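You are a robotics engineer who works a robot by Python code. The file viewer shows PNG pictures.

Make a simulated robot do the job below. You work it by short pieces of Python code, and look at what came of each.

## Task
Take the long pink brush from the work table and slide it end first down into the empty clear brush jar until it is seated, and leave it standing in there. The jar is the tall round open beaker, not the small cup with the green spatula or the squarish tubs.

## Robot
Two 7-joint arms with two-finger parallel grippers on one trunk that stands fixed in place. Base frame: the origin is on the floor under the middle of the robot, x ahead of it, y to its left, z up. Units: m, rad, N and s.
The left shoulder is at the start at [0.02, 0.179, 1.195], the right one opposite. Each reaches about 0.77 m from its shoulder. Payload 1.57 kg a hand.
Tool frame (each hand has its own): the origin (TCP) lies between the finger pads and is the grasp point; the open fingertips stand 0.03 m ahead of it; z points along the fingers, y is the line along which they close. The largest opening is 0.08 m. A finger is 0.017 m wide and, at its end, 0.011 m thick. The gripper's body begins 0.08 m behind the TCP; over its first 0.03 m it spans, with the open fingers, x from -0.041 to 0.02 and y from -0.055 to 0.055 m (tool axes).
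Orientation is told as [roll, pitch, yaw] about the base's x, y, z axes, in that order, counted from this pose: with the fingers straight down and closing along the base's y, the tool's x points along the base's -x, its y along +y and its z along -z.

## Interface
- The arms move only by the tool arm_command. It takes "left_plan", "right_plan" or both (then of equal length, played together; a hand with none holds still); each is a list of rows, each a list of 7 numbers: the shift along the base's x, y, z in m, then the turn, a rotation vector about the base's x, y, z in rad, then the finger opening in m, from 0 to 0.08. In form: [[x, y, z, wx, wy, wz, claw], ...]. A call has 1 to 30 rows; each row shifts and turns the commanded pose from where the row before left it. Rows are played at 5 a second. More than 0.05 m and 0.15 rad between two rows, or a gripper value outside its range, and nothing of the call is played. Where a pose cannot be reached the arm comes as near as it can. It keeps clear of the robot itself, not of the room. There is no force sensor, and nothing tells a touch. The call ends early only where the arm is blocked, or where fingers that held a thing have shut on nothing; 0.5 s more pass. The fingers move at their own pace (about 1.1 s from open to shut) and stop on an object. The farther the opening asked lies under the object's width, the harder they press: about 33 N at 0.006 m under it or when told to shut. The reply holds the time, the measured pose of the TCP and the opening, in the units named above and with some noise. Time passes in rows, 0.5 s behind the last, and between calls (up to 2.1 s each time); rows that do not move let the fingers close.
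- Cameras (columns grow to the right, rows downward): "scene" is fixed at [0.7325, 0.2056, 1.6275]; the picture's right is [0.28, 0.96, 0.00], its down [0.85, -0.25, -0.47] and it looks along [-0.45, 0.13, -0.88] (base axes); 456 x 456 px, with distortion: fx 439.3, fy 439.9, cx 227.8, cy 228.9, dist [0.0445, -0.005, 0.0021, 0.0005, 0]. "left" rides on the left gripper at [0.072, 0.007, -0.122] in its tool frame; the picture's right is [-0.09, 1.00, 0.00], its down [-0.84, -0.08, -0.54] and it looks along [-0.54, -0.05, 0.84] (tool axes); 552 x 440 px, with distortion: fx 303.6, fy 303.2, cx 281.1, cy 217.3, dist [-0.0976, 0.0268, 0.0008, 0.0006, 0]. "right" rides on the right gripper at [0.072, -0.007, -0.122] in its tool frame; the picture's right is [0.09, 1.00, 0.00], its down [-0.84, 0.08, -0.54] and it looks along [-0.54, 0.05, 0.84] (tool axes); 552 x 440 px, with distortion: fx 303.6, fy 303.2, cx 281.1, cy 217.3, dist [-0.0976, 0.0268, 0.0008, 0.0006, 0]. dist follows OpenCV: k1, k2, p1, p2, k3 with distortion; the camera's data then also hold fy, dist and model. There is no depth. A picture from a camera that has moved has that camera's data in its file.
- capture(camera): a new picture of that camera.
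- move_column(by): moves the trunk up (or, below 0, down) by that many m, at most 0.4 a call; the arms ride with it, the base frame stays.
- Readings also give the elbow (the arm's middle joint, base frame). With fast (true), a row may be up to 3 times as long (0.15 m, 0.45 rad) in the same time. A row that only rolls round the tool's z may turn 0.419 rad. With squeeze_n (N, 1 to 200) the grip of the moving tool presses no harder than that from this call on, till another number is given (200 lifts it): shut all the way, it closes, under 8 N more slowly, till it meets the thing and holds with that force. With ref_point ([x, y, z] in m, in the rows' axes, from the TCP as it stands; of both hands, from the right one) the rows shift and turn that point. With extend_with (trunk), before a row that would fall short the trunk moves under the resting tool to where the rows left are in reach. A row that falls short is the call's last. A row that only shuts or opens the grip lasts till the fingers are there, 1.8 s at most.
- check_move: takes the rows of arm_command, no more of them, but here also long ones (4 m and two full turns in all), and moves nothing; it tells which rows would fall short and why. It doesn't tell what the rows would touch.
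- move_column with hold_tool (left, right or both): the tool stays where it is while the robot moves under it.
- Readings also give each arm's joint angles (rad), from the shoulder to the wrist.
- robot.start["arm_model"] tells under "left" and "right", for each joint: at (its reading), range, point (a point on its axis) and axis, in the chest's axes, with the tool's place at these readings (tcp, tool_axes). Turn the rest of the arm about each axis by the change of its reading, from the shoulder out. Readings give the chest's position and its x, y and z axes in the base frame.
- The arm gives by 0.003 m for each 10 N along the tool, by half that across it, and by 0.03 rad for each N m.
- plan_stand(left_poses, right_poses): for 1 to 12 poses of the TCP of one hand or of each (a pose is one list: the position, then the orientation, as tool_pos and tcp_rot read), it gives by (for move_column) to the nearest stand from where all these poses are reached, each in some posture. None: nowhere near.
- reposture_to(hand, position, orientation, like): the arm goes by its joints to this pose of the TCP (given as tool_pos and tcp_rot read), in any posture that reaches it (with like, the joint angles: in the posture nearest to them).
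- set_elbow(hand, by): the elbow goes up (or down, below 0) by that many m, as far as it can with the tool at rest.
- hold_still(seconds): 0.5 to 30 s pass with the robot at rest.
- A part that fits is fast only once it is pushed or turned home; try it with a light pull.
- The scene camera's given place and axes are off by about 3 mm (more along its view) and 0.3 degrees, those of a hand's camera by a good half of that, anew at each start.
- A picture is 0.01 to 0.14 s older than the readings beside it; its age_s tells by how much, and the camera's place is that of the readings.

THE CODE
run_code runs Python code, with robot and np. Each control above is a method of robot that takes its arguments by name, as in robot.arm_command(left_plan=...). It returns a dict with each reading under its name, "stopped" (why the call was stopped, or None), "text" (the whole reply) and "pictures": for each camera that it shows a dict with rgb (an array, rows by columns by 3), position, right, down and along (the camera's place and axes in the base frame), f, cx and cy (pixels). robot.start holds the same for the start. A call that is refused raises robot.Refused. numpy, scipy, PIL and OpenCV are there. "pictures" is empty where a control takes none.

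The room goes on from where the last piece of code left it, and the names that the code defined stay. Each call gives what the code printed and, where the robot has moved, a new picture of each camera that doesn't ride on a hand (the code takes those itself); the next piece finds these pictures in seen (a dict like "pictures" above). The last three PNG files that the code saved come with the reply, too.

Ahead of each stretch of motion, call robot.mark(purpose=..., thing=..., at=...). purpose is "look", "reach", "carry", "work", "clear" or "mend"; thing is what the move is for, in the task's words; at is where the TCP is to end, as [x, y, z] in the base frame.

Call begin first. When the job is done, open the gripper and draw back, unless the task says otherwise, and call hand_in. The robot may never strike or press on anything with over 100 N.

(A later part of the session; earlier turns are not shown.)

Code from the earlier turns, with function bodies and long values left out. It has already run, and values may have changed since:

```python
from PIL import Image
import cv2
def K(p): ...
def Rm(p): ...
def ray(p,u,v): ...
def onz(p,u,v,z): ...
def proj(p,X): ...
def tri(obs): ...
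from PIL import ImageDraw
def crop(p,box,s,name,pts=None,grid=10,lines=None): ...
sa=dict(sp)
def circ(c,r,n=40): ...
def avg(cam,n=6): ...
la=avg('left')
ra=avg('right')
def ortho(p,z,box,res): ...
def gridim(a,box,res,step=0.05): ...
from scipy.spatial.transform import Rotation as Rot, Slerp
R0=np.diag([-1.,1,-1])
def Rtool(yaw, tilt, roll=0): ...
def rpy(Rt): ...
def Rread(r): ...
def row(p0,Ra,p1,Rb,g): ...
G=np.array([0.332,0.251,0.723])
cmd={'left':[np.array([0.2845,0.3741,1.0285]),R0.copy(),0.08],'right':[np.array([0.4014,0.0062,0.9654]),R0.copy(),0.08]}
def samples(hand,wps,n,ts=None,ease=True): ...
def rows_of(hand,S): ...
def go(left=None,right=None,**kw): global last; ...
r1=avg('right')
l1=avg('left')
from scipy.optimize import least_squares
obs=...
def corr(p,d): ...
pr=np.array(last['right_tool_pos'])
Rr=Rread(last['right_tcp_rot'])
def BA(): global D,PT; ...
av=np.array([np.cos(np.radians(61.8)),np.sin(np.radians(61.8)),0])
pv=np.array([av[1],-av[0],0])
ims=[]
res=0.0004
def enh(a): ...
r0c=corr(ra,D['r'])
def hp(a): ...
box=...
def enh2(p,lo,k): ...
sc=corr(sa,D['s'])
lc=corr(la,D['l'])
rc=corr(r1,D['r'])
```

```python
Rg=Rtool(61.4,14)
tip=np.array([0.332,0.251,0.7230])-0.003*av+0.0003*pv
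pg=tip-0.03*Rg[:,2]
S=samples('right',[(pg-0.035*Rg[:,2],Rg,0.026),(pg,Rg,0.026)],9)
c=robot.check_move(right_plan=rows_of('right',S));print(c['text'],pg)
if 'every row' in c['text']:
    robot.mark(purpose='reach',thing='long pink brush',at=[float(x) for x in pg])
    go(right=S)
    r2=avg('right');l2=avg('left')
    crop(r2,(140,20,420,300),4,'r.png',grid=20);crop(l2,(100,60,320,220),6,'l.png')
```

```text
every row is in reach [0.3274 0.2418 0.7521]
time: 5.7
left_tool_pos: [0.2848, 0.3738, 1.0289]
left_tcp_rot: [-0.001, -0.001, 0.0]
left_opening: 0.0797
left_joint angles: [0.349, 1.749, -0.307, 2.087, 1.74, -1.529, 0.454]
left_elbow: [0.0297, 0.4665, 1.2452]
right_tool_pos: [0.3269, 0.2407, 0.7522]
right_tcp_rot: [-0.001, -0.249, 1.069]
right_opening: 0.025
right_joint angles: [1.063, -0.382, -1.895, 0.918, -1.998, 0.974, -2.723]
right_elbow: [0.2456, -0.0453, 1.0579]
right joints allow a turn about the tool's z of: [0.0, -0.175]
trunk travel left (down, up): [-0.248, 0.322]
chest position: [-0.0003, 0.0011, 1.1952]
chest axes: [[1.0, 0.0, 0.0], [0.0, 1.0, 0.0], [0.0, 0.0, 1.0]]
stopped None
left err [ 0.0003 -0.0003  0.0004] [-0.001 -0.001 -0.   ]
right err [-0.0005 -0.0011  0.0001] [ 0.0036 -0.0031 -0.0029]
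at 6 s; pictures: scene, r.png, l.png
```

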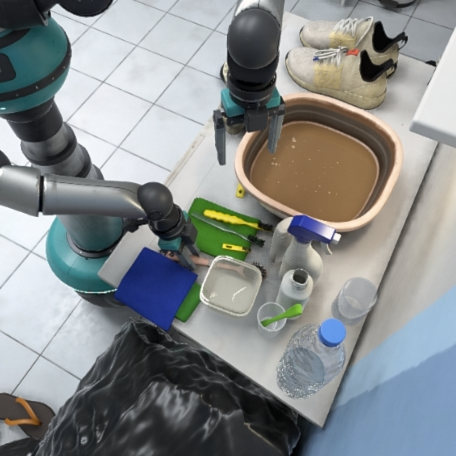

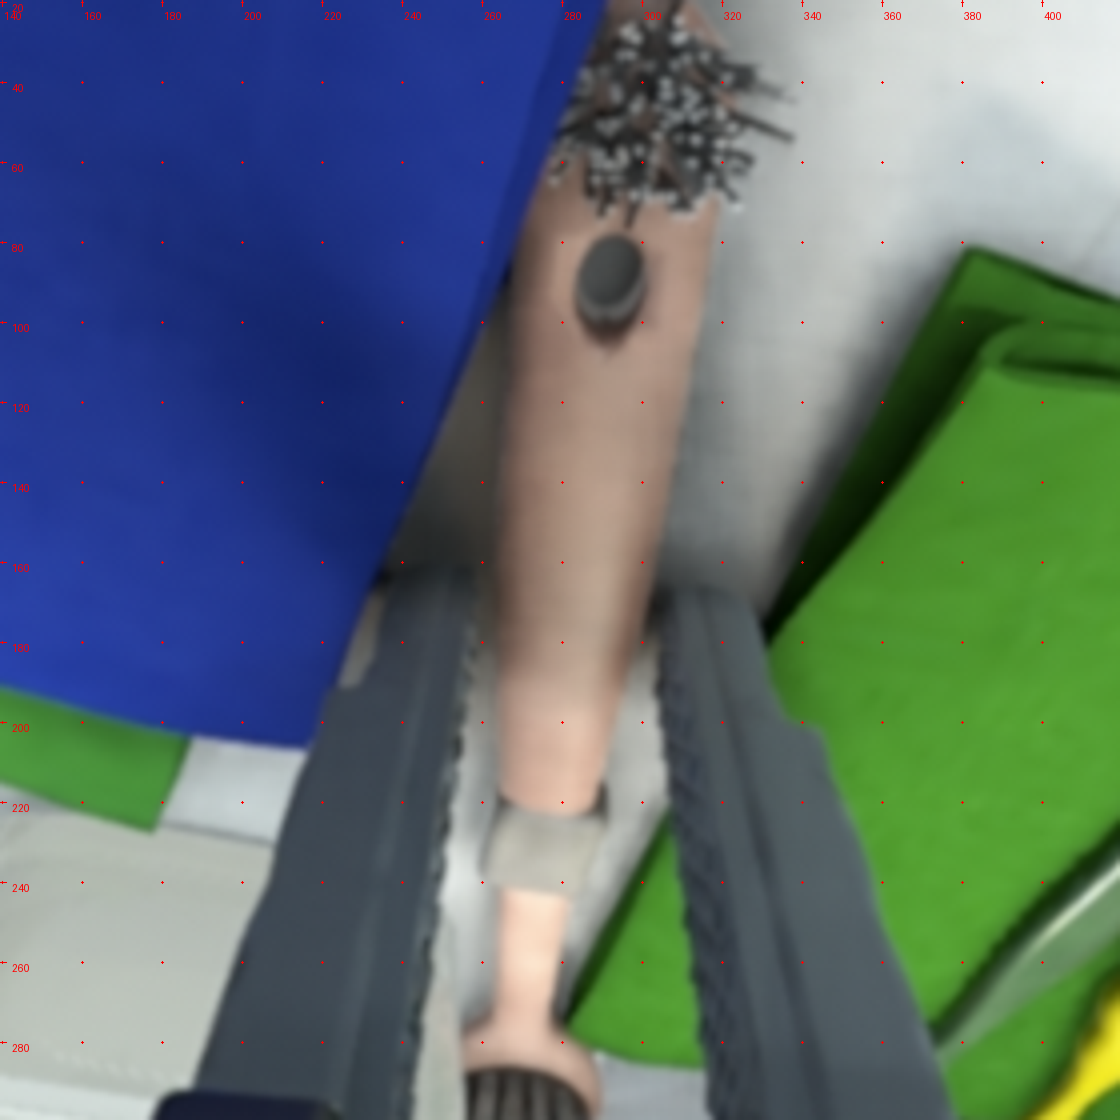

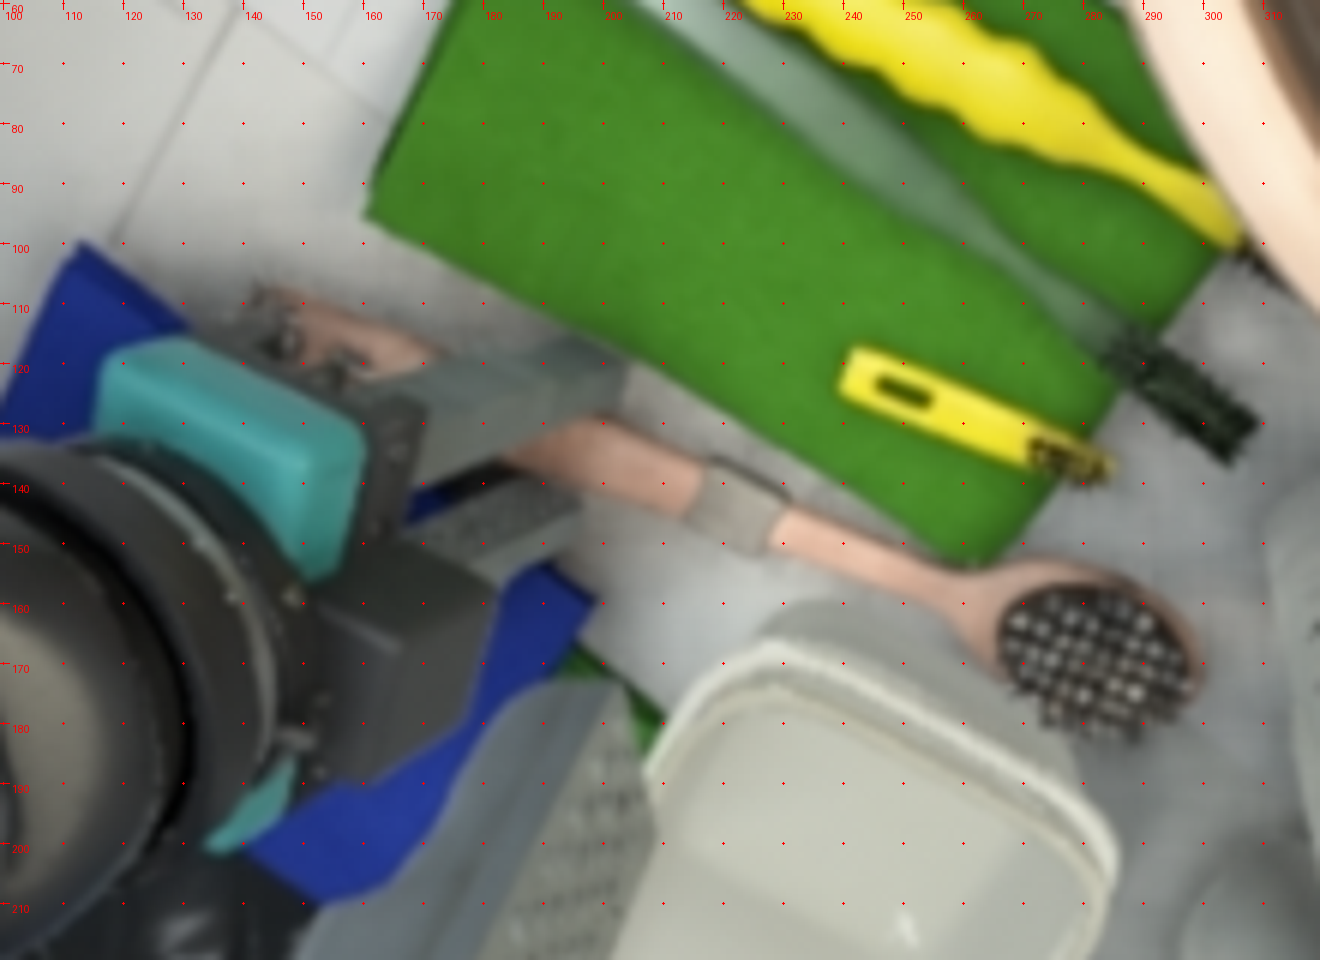

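```python
go(right=[(pg,Rg,0.0)])
up=np.array([0,0,1.])
if 0.012<last['right_opening']<0.022:
    wps=[(pg+0.004*up-0.003*pv+0.001*av,Rg,0),(pg+0.016*up-0.008*pv,Rtool(62,15),0),(pg+0.03*up-0.015*pv-0.008*av,Rtool(64,17),0),(pg+0.085*up-0.018*pv-0.04*av,Rtool(65,28),0)]
    S=samples('right',wps,10,ts=[0,0.15,0.35,0.55,1])
    c=robot.check_move(right_plan=rows_of('right',S));print(c['text'])
    if 'every row' in c['text']:
        robot.mark(purpose='carry',thing='long pink brush',at=[float(x) for x in wps[-1][0]])
        go(right=S)
r3=avg('right');l3=avg('left')
crop(r3,(120,0,440,330),3,'r.png',grid=20);crop(l3,(0,0,552,440),2,'l.png',grid=50)
```

```text
time: 6.2
left_tool_pos: [0.2849, 0.3738, 1.0289]
left_tcp_rot: [-0.001, -0.001, 0.0]
left_opening: 0.0797
left_joint angles: [0.349, 1.749, -0.307, 2.087, 1.74, -1.529, 0.454]
left_elbow: [0.0297, 0.4665, 1.2452]
right_tool_pos: [0.3268, 0.241, 0.7522]
right_tcp_rot: [-0.003, -0.241, 1.069]
right_opening: 0.0168
right_joint angles: [1.061, -0.393, -1.894, 0.902, -1.991, 0.983, -2.731]
right_elbow: [0.2419, -0.0458, 1.0595]
right joints allow a turn about the tool's z of: [0.0, -0.175]
trunk travel left (down, up): [-0.248, 0.322]
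chest position: [-0.0003, 0.001, 1.1952]
chest axes: [[1.0, 0.0, 0.0], [0.0, 1.0, 0.0001], [0.0, -0.0001, 1.0]]
stopped None
left err [ 0.0004 -0.0003  0.0004] [-0.001 -0.001 -0.   ]
right err [-0.0006 -0.0008  0.0001] [-0.0043 -0.0009 -0.0034]
every row is in reach
time: 8.8
left_tool_pos: [0.2849, 0.374, 1.0289]
left_tcp_rot: [-0.001, -0.001, 0.0]
left_opening: 0.0797
left_joint angles: [0.349, 1.749, -0.307, 2.087, 1.74, -1.529, 0.454]
left_elbow: [0.0297, 0.4665, 1.2452]
right_tool_pos: [0.2956, 0.2136, 0.8347]
right_tcp_rot: [0.001, -0.488, 1.133]
right_opening: 0.0168
right_joint angles: [1.239, -0.061, -1.871, 1.658, -2.293, 0.979, -2.314]
right_elbow: [0.2911, -0.1353, 1.0908]
right joints allow a turn about the tool's z of: [2.967, -1.396]
trunk travel left (down, up): [-0.248, 0.322]
chest position: [-0.0003, 0.0012, 1.1952]
chest axes: [[1.0, 0.0, 0.0], [0.0, 1.0, -0.0001], [0.0, 0.0001, 1.0]]
stopped None
left err [ 0.0004 -0.0001  0.0004] [-0.001 -0.001 -0.   ]
right err [ 0.003  -0.0015 -0.0024] [-0.0003  0.0011 -0.001 ]
at 9 s; pictures: scene, r.png, l.png
```

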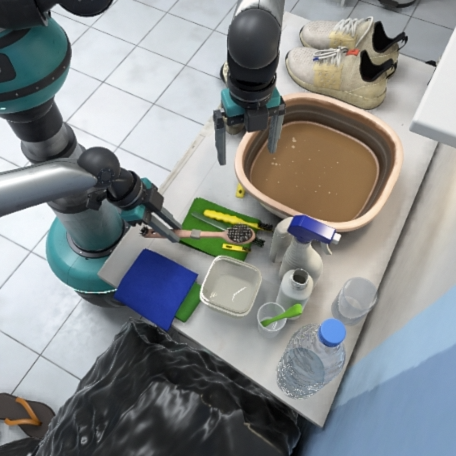

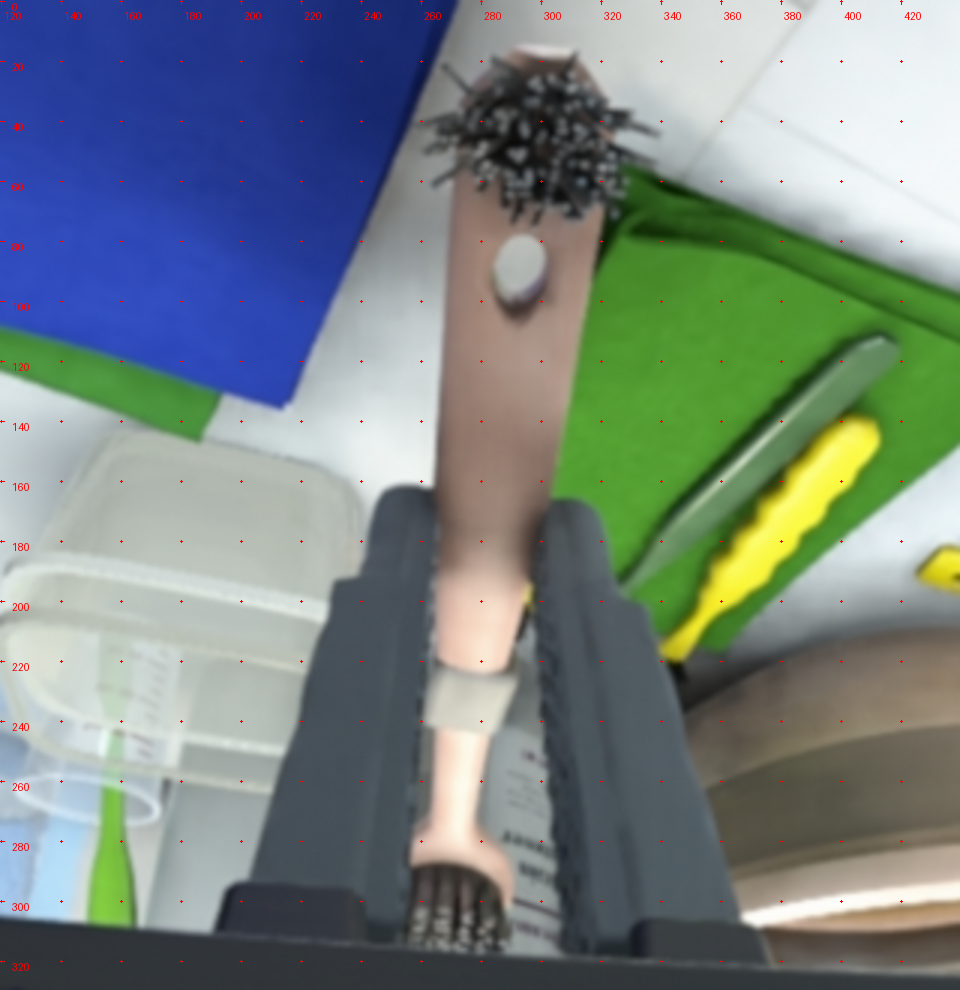

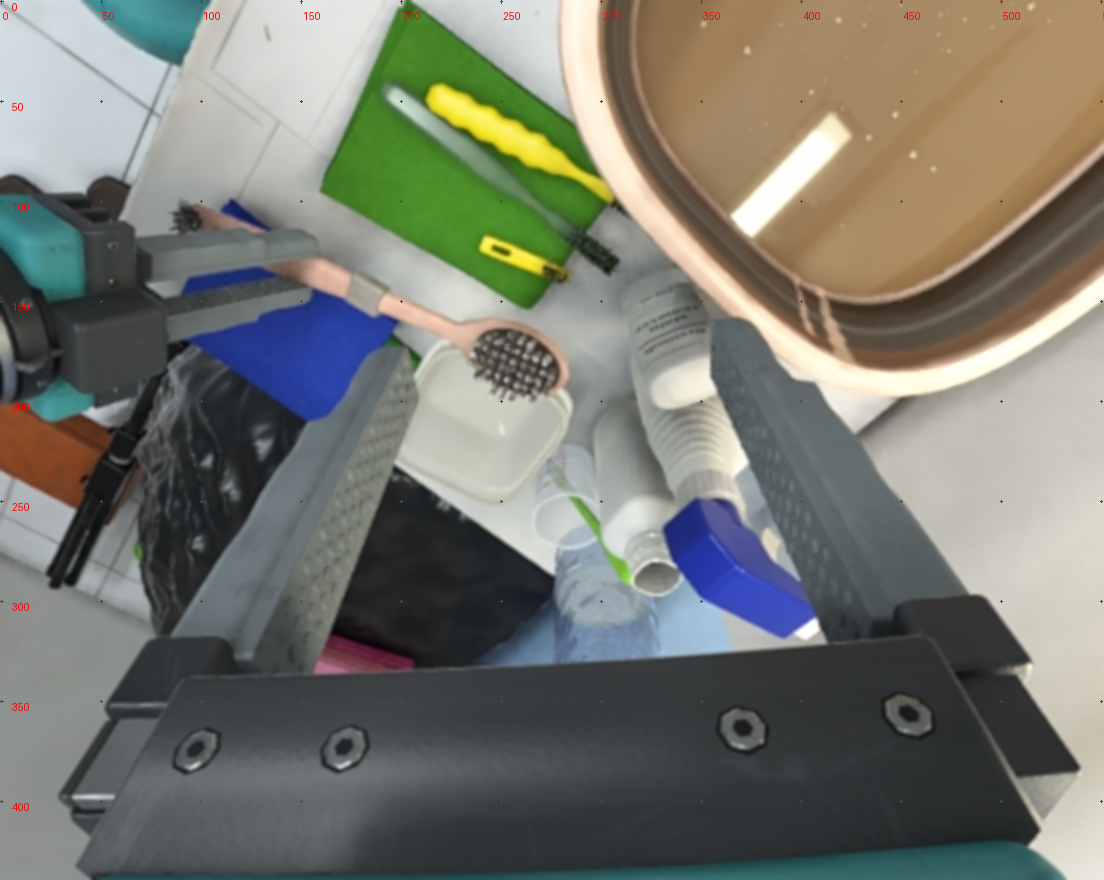

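```python
s3=avg('scene');r3=avg('right');l3=avg('left')
print(r3['position'])
crop(s3,(130,205,270,260),9,'s.png');crop(l3,(160,125,300,210),9,'l.png');crop(r3,(240,200,310,320),9,'r.png')
```

```text
[0.2501 0.1006 0.912 ]
at 9 s; pictures: s.png, l.png, r.png
```

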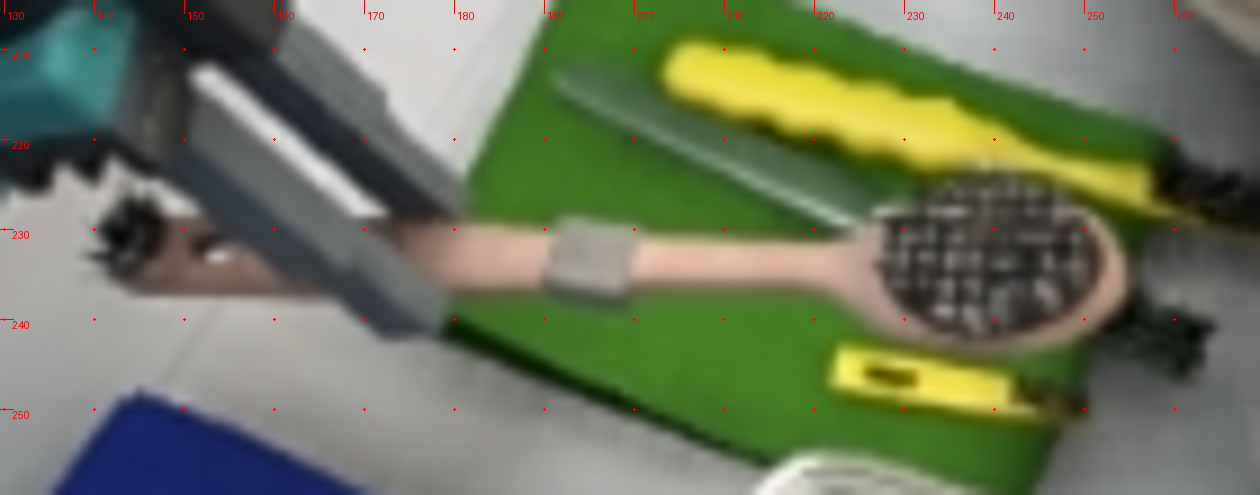

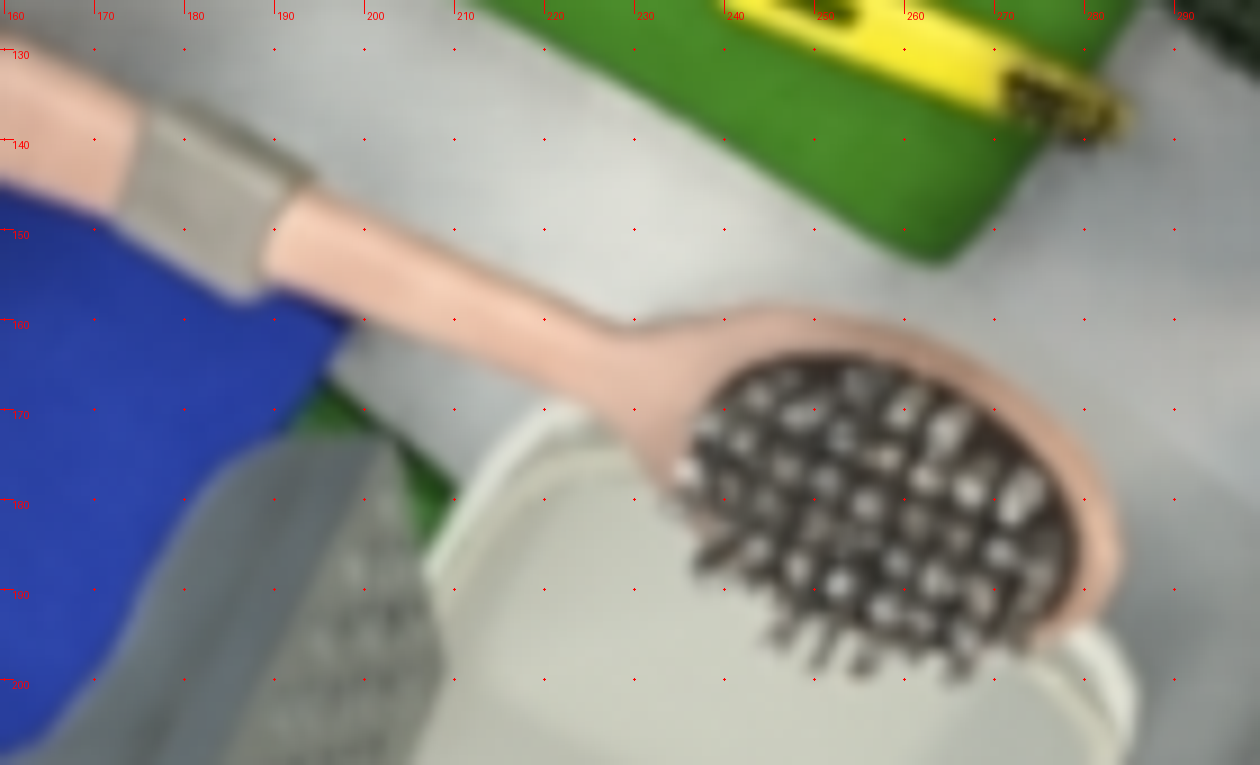

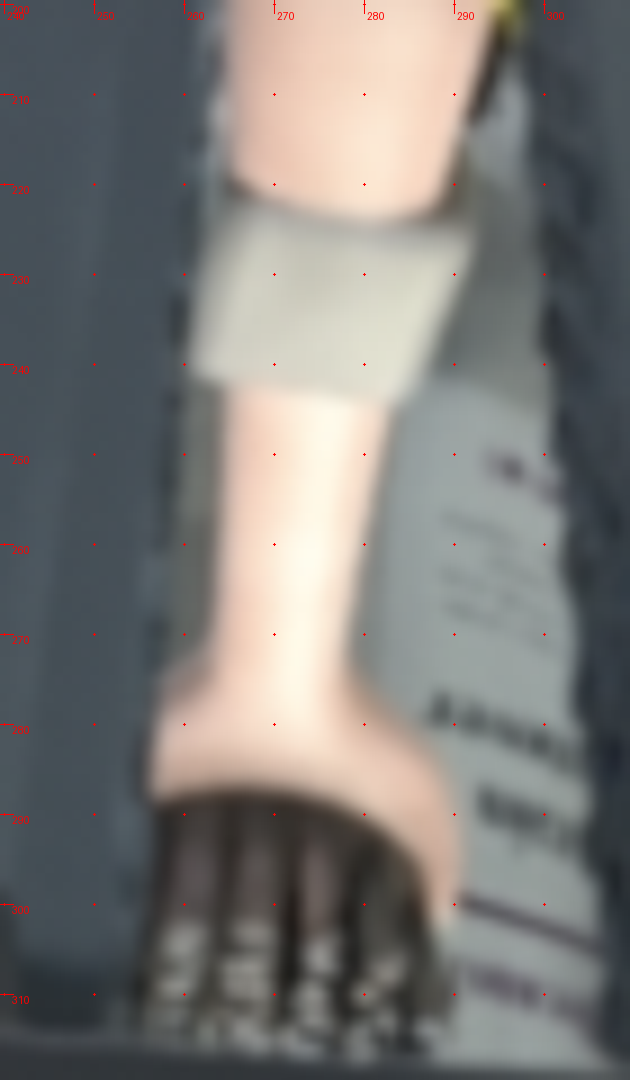

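```python
# tool pose from the picture's camera data
def mount(p,pos,Rt): return Rt.T@(np.array(p['position'])-pos), Rt.T@Rm(p)
MR=mount(r1,pr,Rr); ML=mount(la,np.array([0.2848,0.3739,1.0289]),Rread([-0.001,-0.001,0]))
def toolpose(p,M):
    Rt=Rot.from_matrix(Rm(p)@np.linalg.inv(M[1])).as_matrix(); return np.array(p['position'])-Rt@M[0],Rt
p3,R3=toolpose(r3,MR);print(p3,cmd['right'][0],MR[0],ML[0])
s3c,l3c,r3c=corr(s3,D['s']),corr(l3,D['l']),corr(r3,D['r'])
outl=[(s3c,[(228,240.8),(233,243),(239,243.7),(245,243),(250,241),(253.5,238),(254.7,235),(253.8,231.5),(251,228.5),(226,228.7)]),
(l3c,[(238,159),(246,158),(255,159),(263,161.5),(271,166),(278,172),(282.5,179),(284.3,186),(283,191.5),(279,194.5),(232.5,177.5),(237,184)]),
(r3c,[(283,279.3),(288,284),(290.7,291),(291,297),(289,302)])]
def ell(x,n=200):
    t=np.linspace(0,2*np.pi,n);Re=Rot.from_euler('ZYX',x[3:6]).as_matrix()
    return x[:3]+np.c_[x[6]*np.cos(t),x[7]*np.sin(t),0*t]@Re.T
def f(x):
    r=[]
    for p,pts in outl:
        uv=proj(p,ell(x)).astype(np.float32)
        r+=[cv2.pointPolygonTest(uv.reshape(-1,1,2),(float(u),float(v)),True) for u,v in pts]
    return r
c0=tri([(s3c,239,235),(l3c,256,177)])[0]
s=least_squares(f,np.r_[c0,np.radians(65),-0.24,0,0.029,0.019],diff_step=None,x_scale=[.001]*3+[.03]*3+[.001]*2,jac=lambda x:np.array([(np.array(f(x+e))-np.array(f(x-e)))/(2*e.sum()) for e in np.diag([2e-4]*3+[5e-3]*3+[2e-4]*2)]).T)
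print(s.x,np.degrees(s.x[3:6]),np.std(s.fun))
Hc=s.x[:3];He=Rot.from_euler('ZYX',s.x[3:6]).as_matrix()
hT=R3.T@(Hc-p3);print('head in tool',hT,'axes',R3.T@He)
for nm,o in [('band1',[(s3c,190.3,233),(l3c,174,142),(r3c,278,224)]),('band2',[(s3c,200,233.3),(l3c,190,150.5),(r3c,274,243)])]:
    X,e=tri(o);print(nm,R3.T@(X-p3),e)
crop(l3,(70,85,170,160),10,'l.png')
crop(s3,(130,205,270,260),9,'s.png',lines=[proj(s3c,ell(s.x))])
```

```text
[0.2947 0.2124 0.8368] [0.2926 0.2151 0.8371] [ 0.0712 -0.007  -0.1226] [ 0.0746  0.006  -0.1217]
[ 0.3547  0.3422  0.8444  1.1242 -0.2552 -0.0386  0.033   0.0203] [ 64.4125 -14.6221  -2.2124] 0.3964252063472374
head in tool [-0.13    0.0008  0.0599] axes [[-0.9736  0.0018 -0.2284]
 [-0.0078  0.9991  0.0413]
 [ 0.2283  0.042  -0.9727]]
band1 [-0.0324  0.0012  0.0317] [array([ 0.5, -0.6]), array([-0.5,  0.6]), array([-0.7, -1.6])]
band2 [-0.0524  0.0002  0.0369] [array([ 0.2, -0.2]), array([-0.2, -0.1]), array([-0.6, -0.2])]
at 9 s; pictures: l.png, s.png
```

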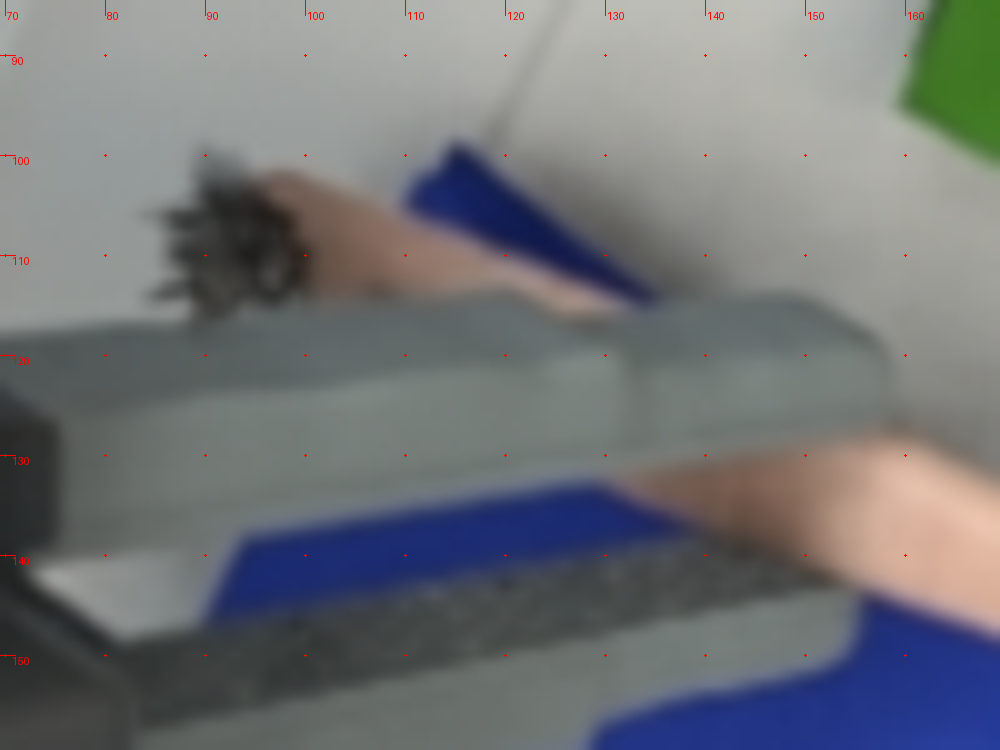

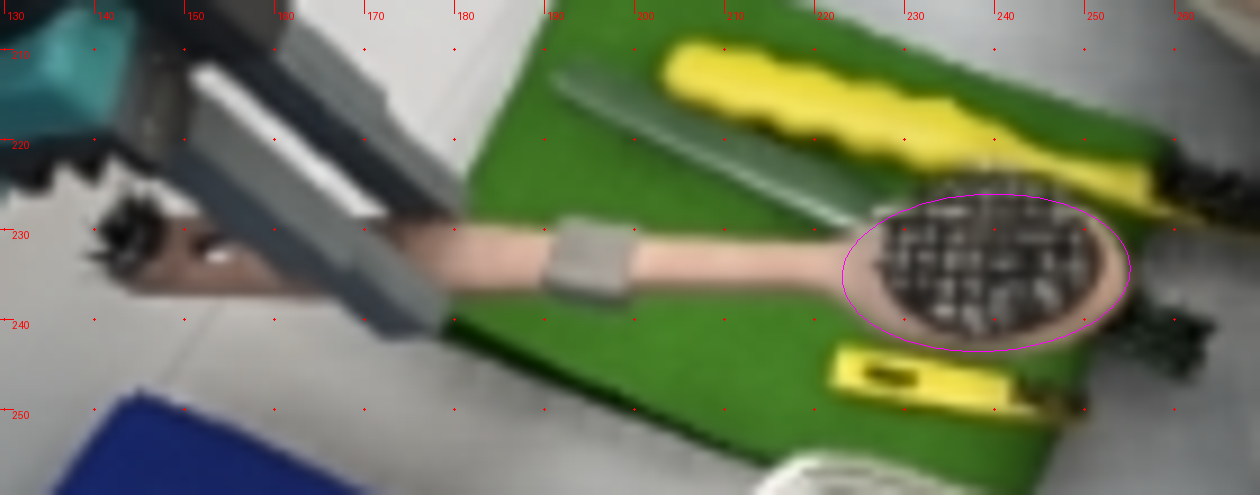

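```python
BT=R3.T@np.c_[He[:,2],np.cross(-He[:,0],He[:,2]),-He[:,0]]   # brush frame in right tool
beta=15
Ry=lambda d:Rot.from_euler('y',d,degrees=True).as_matrix()
Rh=Rtool(62,82);Hh=np.array([0.365,0.26,1.0]);ph=Hh-Rh@hT
RLg=Rh@BT@Ry(-beta);print(np.degrees(rpy(RLg)),ph)
pLpre=Hh-0.088*RLg[:,2]
SR=samples('right',[(ph,Rh,0)],13)
SL=samples('left',[((cmd['left'][0]+pLpre)/2+[0,0,0.017],Slerp([0,1],Rot.from_matrix([R0,RLg]))(0.5).as_matrix(),0.07),(pLpre,RLg,0.06)],13)
c=robot.check_move(right_plan=rows_of('right',SR),left_plan=rows_of('left',SL));print(c['text'])
if 'every row' in c['text']:
    robot.mark(purpose='carry',thing='long pink brush',at=[float(x) for x in ph])
    go(left=SL,right=SR)
    s4=avg('scene');r4=avg('right');l4=avg('left')
    crop(r4,(0,0,552,440),2,'r.png',grid=50);crop(l4,(0,0,552,440),2,'l.png',grid=50);crop(s4,(80,20,340,260),5,'s.png',grid=20)
```

```text
[-0.4401  6.198  59.5837] [0.3293 0.1913 0.8796]
right hand would fall short: row 9 (row 9: joint 5, 7 at its end (1 is at the shoulder); short by 0.005 m and 0.087 rad; another posture of the arm reaches the last pose; with extend_with the robot looks for a place from which the rows are in reach)
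at 9 s; pictures: scene
```

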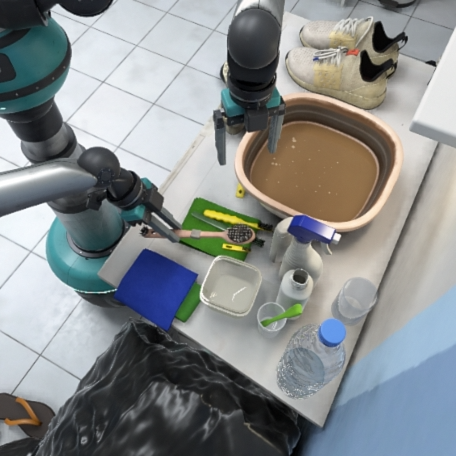

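```python
AM=robot.start['arm_model']
def fk(h,q,chest=np.array([0,0,1.195])):
    m=AM[h];Rr_=np.eye(3);t=np.zeros(3);pts=[]
    for i in range(7):
        p=np.array(m['point'][i]);Ri=Rot.from_rotvec(np.array(m['axis'][i])*(q[i]-m['at'][i])).as_matrix()
        pts.append(Rr_@p+t+chest)
        t=t+Rr_@(p-Ri@p);Rr_=Rr_@Ri
    return Rr_@np.array(m['tcp'])+t+chest,Rr_@np.array(m['tool_axes']).T,np.array(pts)
def ik(h,q0,p,Rt):
    rg=np.array(AM[h]['range'])
    def f(q):
        a,b,_=fk(h,q);return np.r_[(a-p)*100,Rot.from_matrix(b@Rt.T).as_rotvec()*20,(q-q0)*0.3]
    s=least_squares(f,np.clip(q0,rg[:,0]+1e-3,rg[:,1]-1e-3),bounds=(rg[:,0],rg[:,1]));return s.x,np.linalg.norm(s.fun[:6])
for yaw,tilt,H in [(62,60,(0.36,0.27,0.98)),(62,68,(0.36,0.27,1.02)),(45,70,(0.38,0.25,1.0)),(45,80,(0.38,0.24,1.02)),(62,75,(0.36,0.26,1.06)),(80,75,(0.33,0.27,1.02)),(90,80,(0.32,0.27,1.04)),(62,80,(0.36,0.26,1.1))]:
    Rh=Rtool(yaw,tilt);ph=np.array(H)-Rh@hT
    SR=samples('right',[(ph,Rh,0)],13)
    q=np.array(last['right_joint angles'])
    for p_,R_,g in SR:q,e=ik('right',q,p_,R_)
    print(yaw,tilt,H,robot.check_move(right_plan=rows_of('right',SR))['text'][:90],q.round(2),round(e,2))
```

```text
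62 60 (0.36, 0.27, 0.98) every row is in reach [ 0.32  0.28 -1.09  2.08 -2.86  0.91 -2.96] 0.0
62 68 (0.36, 0.27, 1.02) every row is in reach [ 0.29  0.26 -1.05  2.07 -2.86  0.78 -3.  ] 0.16
45 70 (0.38, 0.25, 1.0) right hand would fall short: row 7, 8, 9, 10, 11, 12 (row 7: joint 5 at its end (1 is at t [ 1.77 -0.4  -2.37  2.04 -2.86  1.35 -0.76] 4.8
45 80 (0.38, 0.24, 1.02) right hand would fall short: row 6, 7, 8, 9, 10, 11, 12 (row 6: joint 5 at its end (1 is a [ 0.17  0.25 -0.97  1.91 -2.86  0.41 -3.  ] 5.3
62 75 (0.36, 0.26, 1.06) every row is in reach [ 0.29  0.28 -1.03  2.09 -2.86  0.67 -3.  ] 0.15
80 75 (0.33, 0.27, 1.02) every row is in reach [ 0.89  0.45 -1.63  1.85 -2.86  0.14 -2.52] 0.0
90 80 (0.32, 0.27, 1.04) every row is in reach [ 1.1   0.38 -1.82  1.69 -2.72 -0.2  -2.54] 0.0
62 80 (0.36, 0.26, 1.1) every row is in reach [ 0.3   0.24 -1.01  2.1  -2.86  0.64 -3.  ] 0.18
at 9 s; pictures: scene
```

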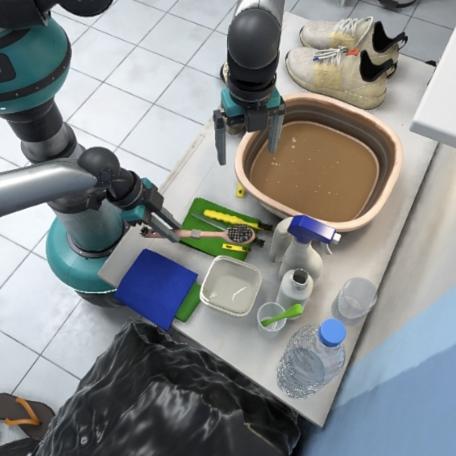

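```python
def plan_ho(yaw,tilt,H):
    Rh=Rtool(yaw,tilt);H=np.array(H);ph=H-Rh@hT
    RLg=Rh@BT@Ry(-beta);pLpre=H-0.088*RLg[:,2]
    SR=samples('right',[(ph,Rh,0)],15)
    SL=samples('left',[((cmd['left'][0]+pLpre)/2+[0,0,0.012],Slerp([0,1],Rot.from_matrix([R0,RLg]))(0.5).as_matrix(),0.07),(pLpre,RLg,0.06)],15)
    return SR,SL
for yaw,tilt,H in [(80,68,(0.34,0.29,1.01)),(80,72,(0.34,0.28,1.04)),(85,74,(0.34,0.28,1.04)),(85,76,(0.35,0.28,1.06)),(90,76,(0.34,0.28,1.04))]:
    SR,SL=plan_ho(yaw,tilt,H)
    q=np.array(last['right_joint angles']);ql=np.array(last['left_joint angles'])
    for p_,R_,g in SR:q,e=ik('right',q,p_,R_)
    for p_,R_,g in SL:ql,el=ik('left',ql,p_,R_)
    print(yaw,tilt,H,robot.check_move(right_plan=rows_of('right',SR),left_plan=rows_of('left',SL))['text'][:90],q.round(2),round(e,2),ql.round(2),round(el,2),fk('left',ql)[2][[3,5]].round(2).tolist())
```

```text
80 68 (0.34, 0.29, 1.01) every row is in reach [ 1.07  0.39 -1.74  1.86 -2.81  0.25 -2.42] 0.0 [ 1.08  1.25 -0.62  1.72  1.86 -1.96  1.88] 0.0 [[0.12, 0.45, 1.17], [0.36, 0.39, 1.29]]
80 72 (0.34, 0.28, 1.04) every row is in reach [ 1.05  0.43 -1.7   1.9  -2.84  0.22 -2.4 ] 0.0 [ 1.37  1.24 -0.85  1.75  1.89 -1.99  1.99] 0.0 [[0.14, 0.45, 1.19], [0.35, 0.36, 1.33]]
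85 74 (0.34, 0.28, 1.04) every row is in reach [ 1.14  0.4  -1.78  1.79 -2.69  0.02 -2.51] 0.0 [ 1.34  1.24 -0.81  1.8   1.87 -1.99  2.1 ] 0.0 [[0.14, 0.45, 1.19], [0.35, 0.35, 1.33]]
85 76 (0.35, 0.28, 1.06) every row is in reach [ 1.17  0.39 -1.77  1.77 -2.65 -0.02 -2.51] 0.0 [ 1.57  1.2  -1.02  1.74  1.88 -2.    2.11] 0.0 [[0.15, 0.44, 1.21], [0.35, 0.34, 1.35]]
90 76 (0.34, 0.28, 1.04) every row is in reach [ 1.25  0.34 -1.92  1.66 -2.55 -0.2  -2.57] 0.0 [ 1.33  1.24 -0.79  1.84  1.84 -2.    2.22] 0.0 [[0.14, 0.45, 1.19], [0.34, 0.34, 1.33]]
at 9 s; pictures: scene
```

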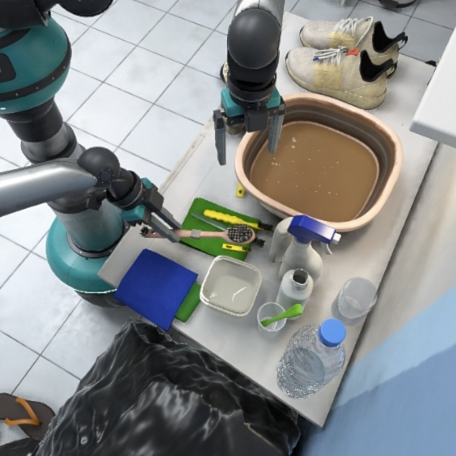

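```python
SR,SL=plan_ho(85,70,(0.33,0.28,0.99))
c=robot.check_move(right_plan=rows_of('right',SR),left_plan=rows_of('left',SL));print(c['text'])
print(min(np.linalg.norm((a[0]+a[1]@(hT-0.033*BT[:,2]))-(b[0]+b[1]@[0,0,0.03])) for a,b in zip(SR,SL)))
if 'every row' in c['text']:
    robot.mark(purpose='carry',thing='long pink brush',at=[float(x) for x in SR[-1][0]])
    go(left=SL,right=SR)
    s4=avg('scene');r4=avg('right');l4=avg('left')
    crop(r4,(0,0,552,440),2,'r.png',grid=50);crop(l4,(0,0,552,440),2,'l.png',grid=50);crop(s4,(80,20,340,260),5,'s.png',grid=20)
```

```text
every row is in reach
0.02748519486860941
time: 12.1
left_tool_pos: [0.3316, 0.3084, 1.0734]
left_tcp_rot: [-0.018, 0.318, 1.442]
left_opening: 0.0608
left_joint angles: [0.965, 1.33, -0.59, 1.866, 1.855, -1.843, 2.011]
left_elbow: [0.1024, 0.4564, 1.1678]
right_tool_pos: [0.3243, 0.1763, 0.8851]
right_tcp_rot: [-0.009, -1.218, 1.492]
right_opening: 0.0168
right_joint angles: [1.091, 0.396, -1.838, 1.737, -2.738, 0.019, -2.515]
right_elbow: [0.263, -0.2684, 1.0615]
left joints allow a turn about the tool's z of: [5.061, -0.873]
right joints allow a turn about the tool's z of: [6.283, -0.524]
trunk travel left (down, up): [-0.248, 0.322]
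chest position: [-0.0003, 0.0012, 1.1954]
chest axes: [[1.0, 0.0, 0.0], [0.0, 1.0, -0.0001], [0.0, 0.0001, 1.0]]
stopped None
left err [-0.0005  0.001  -0.0002] [-0.0007 -0.001   0.0029]
right err [ 0.0023 -0.0032 -0.0032] [-0.004  -0.0028  0.    ]
at 12 s; pictures: scene, r.png, l.png, s.png
```

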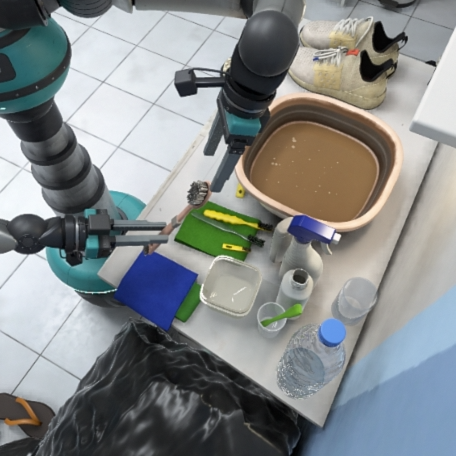

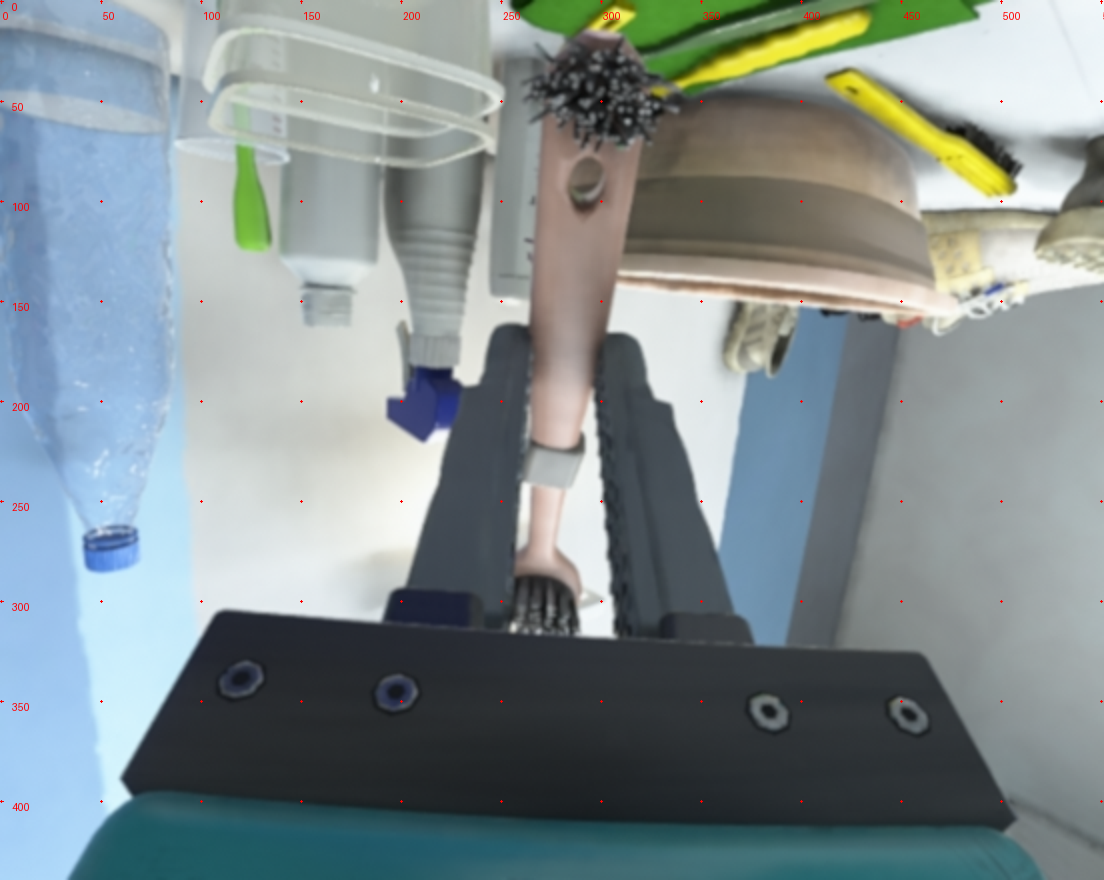

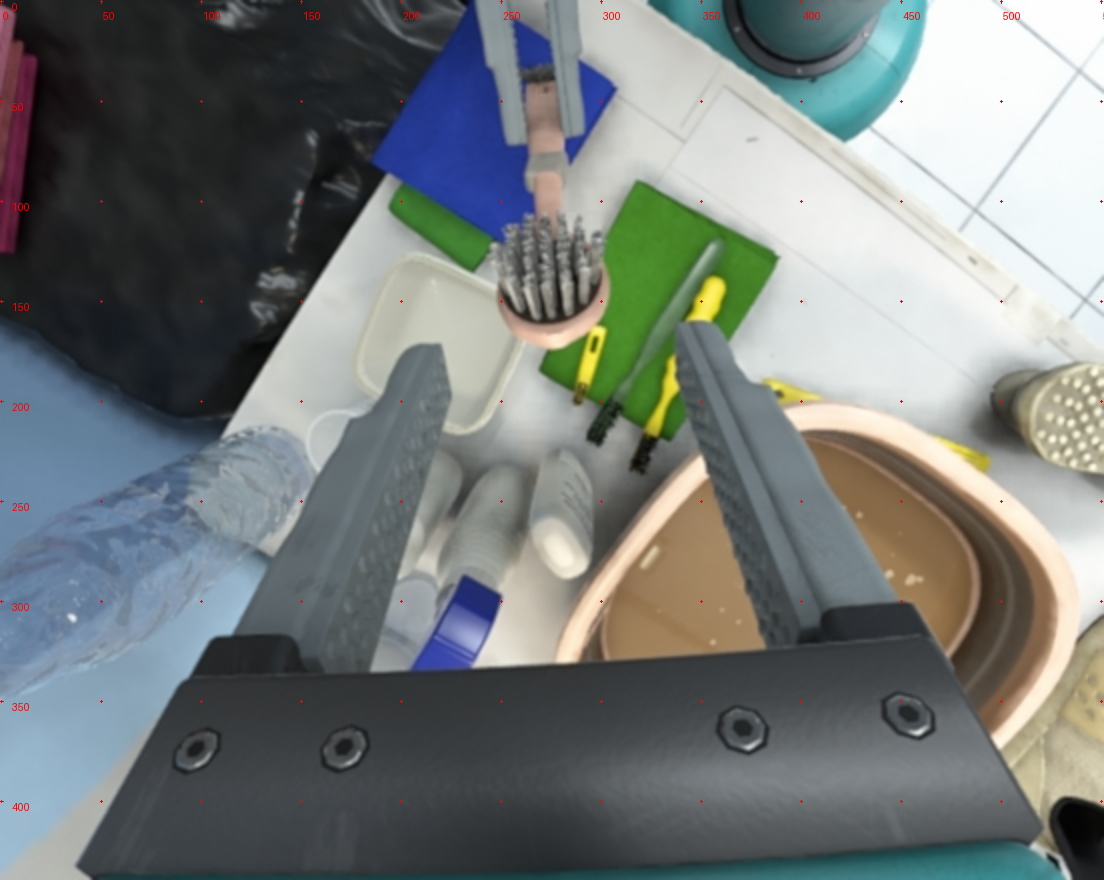

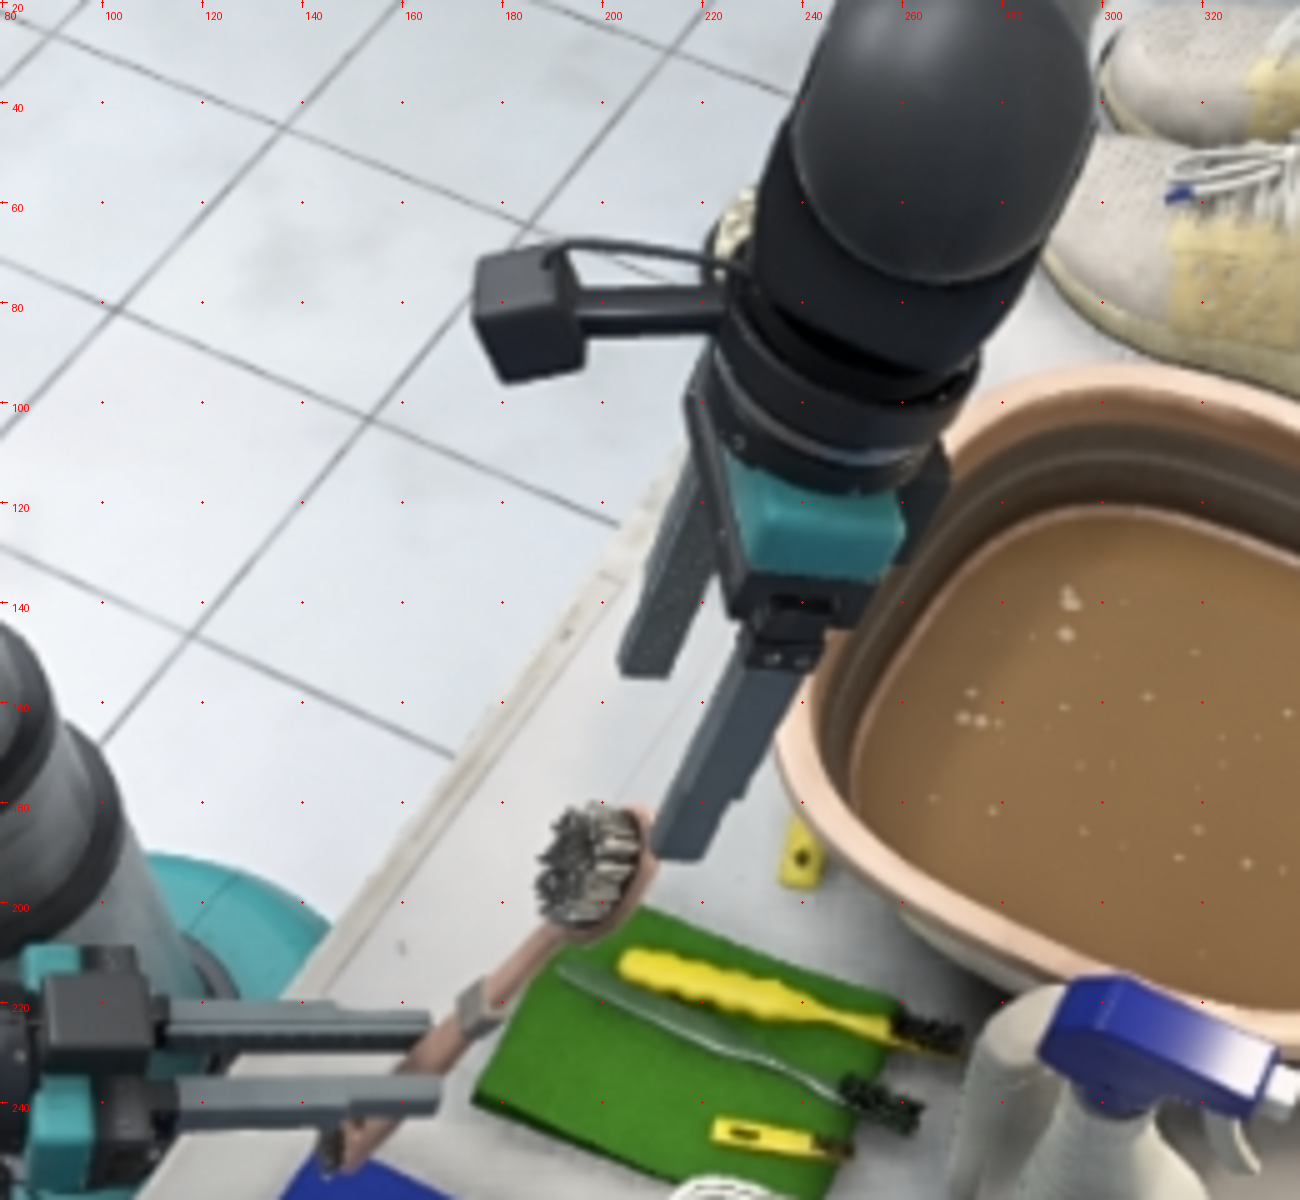

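```python
s4=avg('scene');r4=avg('right');l4=avg('left')
s4c,l4c,r4c=corr(s4,D['s']),corr(l4,D['l']),corr(r4,D['r'])
p4,R4=toolpose(r4,MR);print(p4,cmd['right'][0])
H4=p4+R4@hT;He4=R4@R3.T@He
x4=np.r_[H4,Rot.from_matrix(He4).as_euler('ZYX'),0.033,0.0203]
crop(l4,(220,20,330,185),8,'l.png',lines=[proj(l4c,ell(x4))])
crop(s4,(135,165,225,260),12,'s.png',lines=[proj(s4c,ell(x4))])
crop(r4,(170,200,330,320),8,'r.png',lines=[proj(r4c,ell(x4))])
print('cap',tri([(sc,333,330.5),(r4c,55.5,281)]))
nw=np.array([0.696,0.718,0])
o,d=ray(r4c,300,298)
for nn in (0.683,0.79): print('shelf',o+d*(nn-o@nw)/(d@nw))
for z in (1.1,1.15,1.2,1.25,1.3): print(z,proj(r4c,onz(sc,409,130,z)))
```

```text
[0.3237 0.178  0.8853] [0.322  0.1795 0.8883]
cap (array([0.6248, 0.3815, 1.0565]), [array([-0.1,  0.4]), array([0.4, 0.1])])
shelf [0.2789 0.6809 1.1899]
shelf [0.2693 0.8392 1.2707]
1.1 [[254.8323 271.0793]]
1.15 [[233.0778 300.724 ]]
1.2 [[209.9017 332.2711]]
1.25 [[185.3515 365.6581]]
1.3 [[159.4342 400.8884]]
at 12 s; pictures: l.png, s.png, r.png
```

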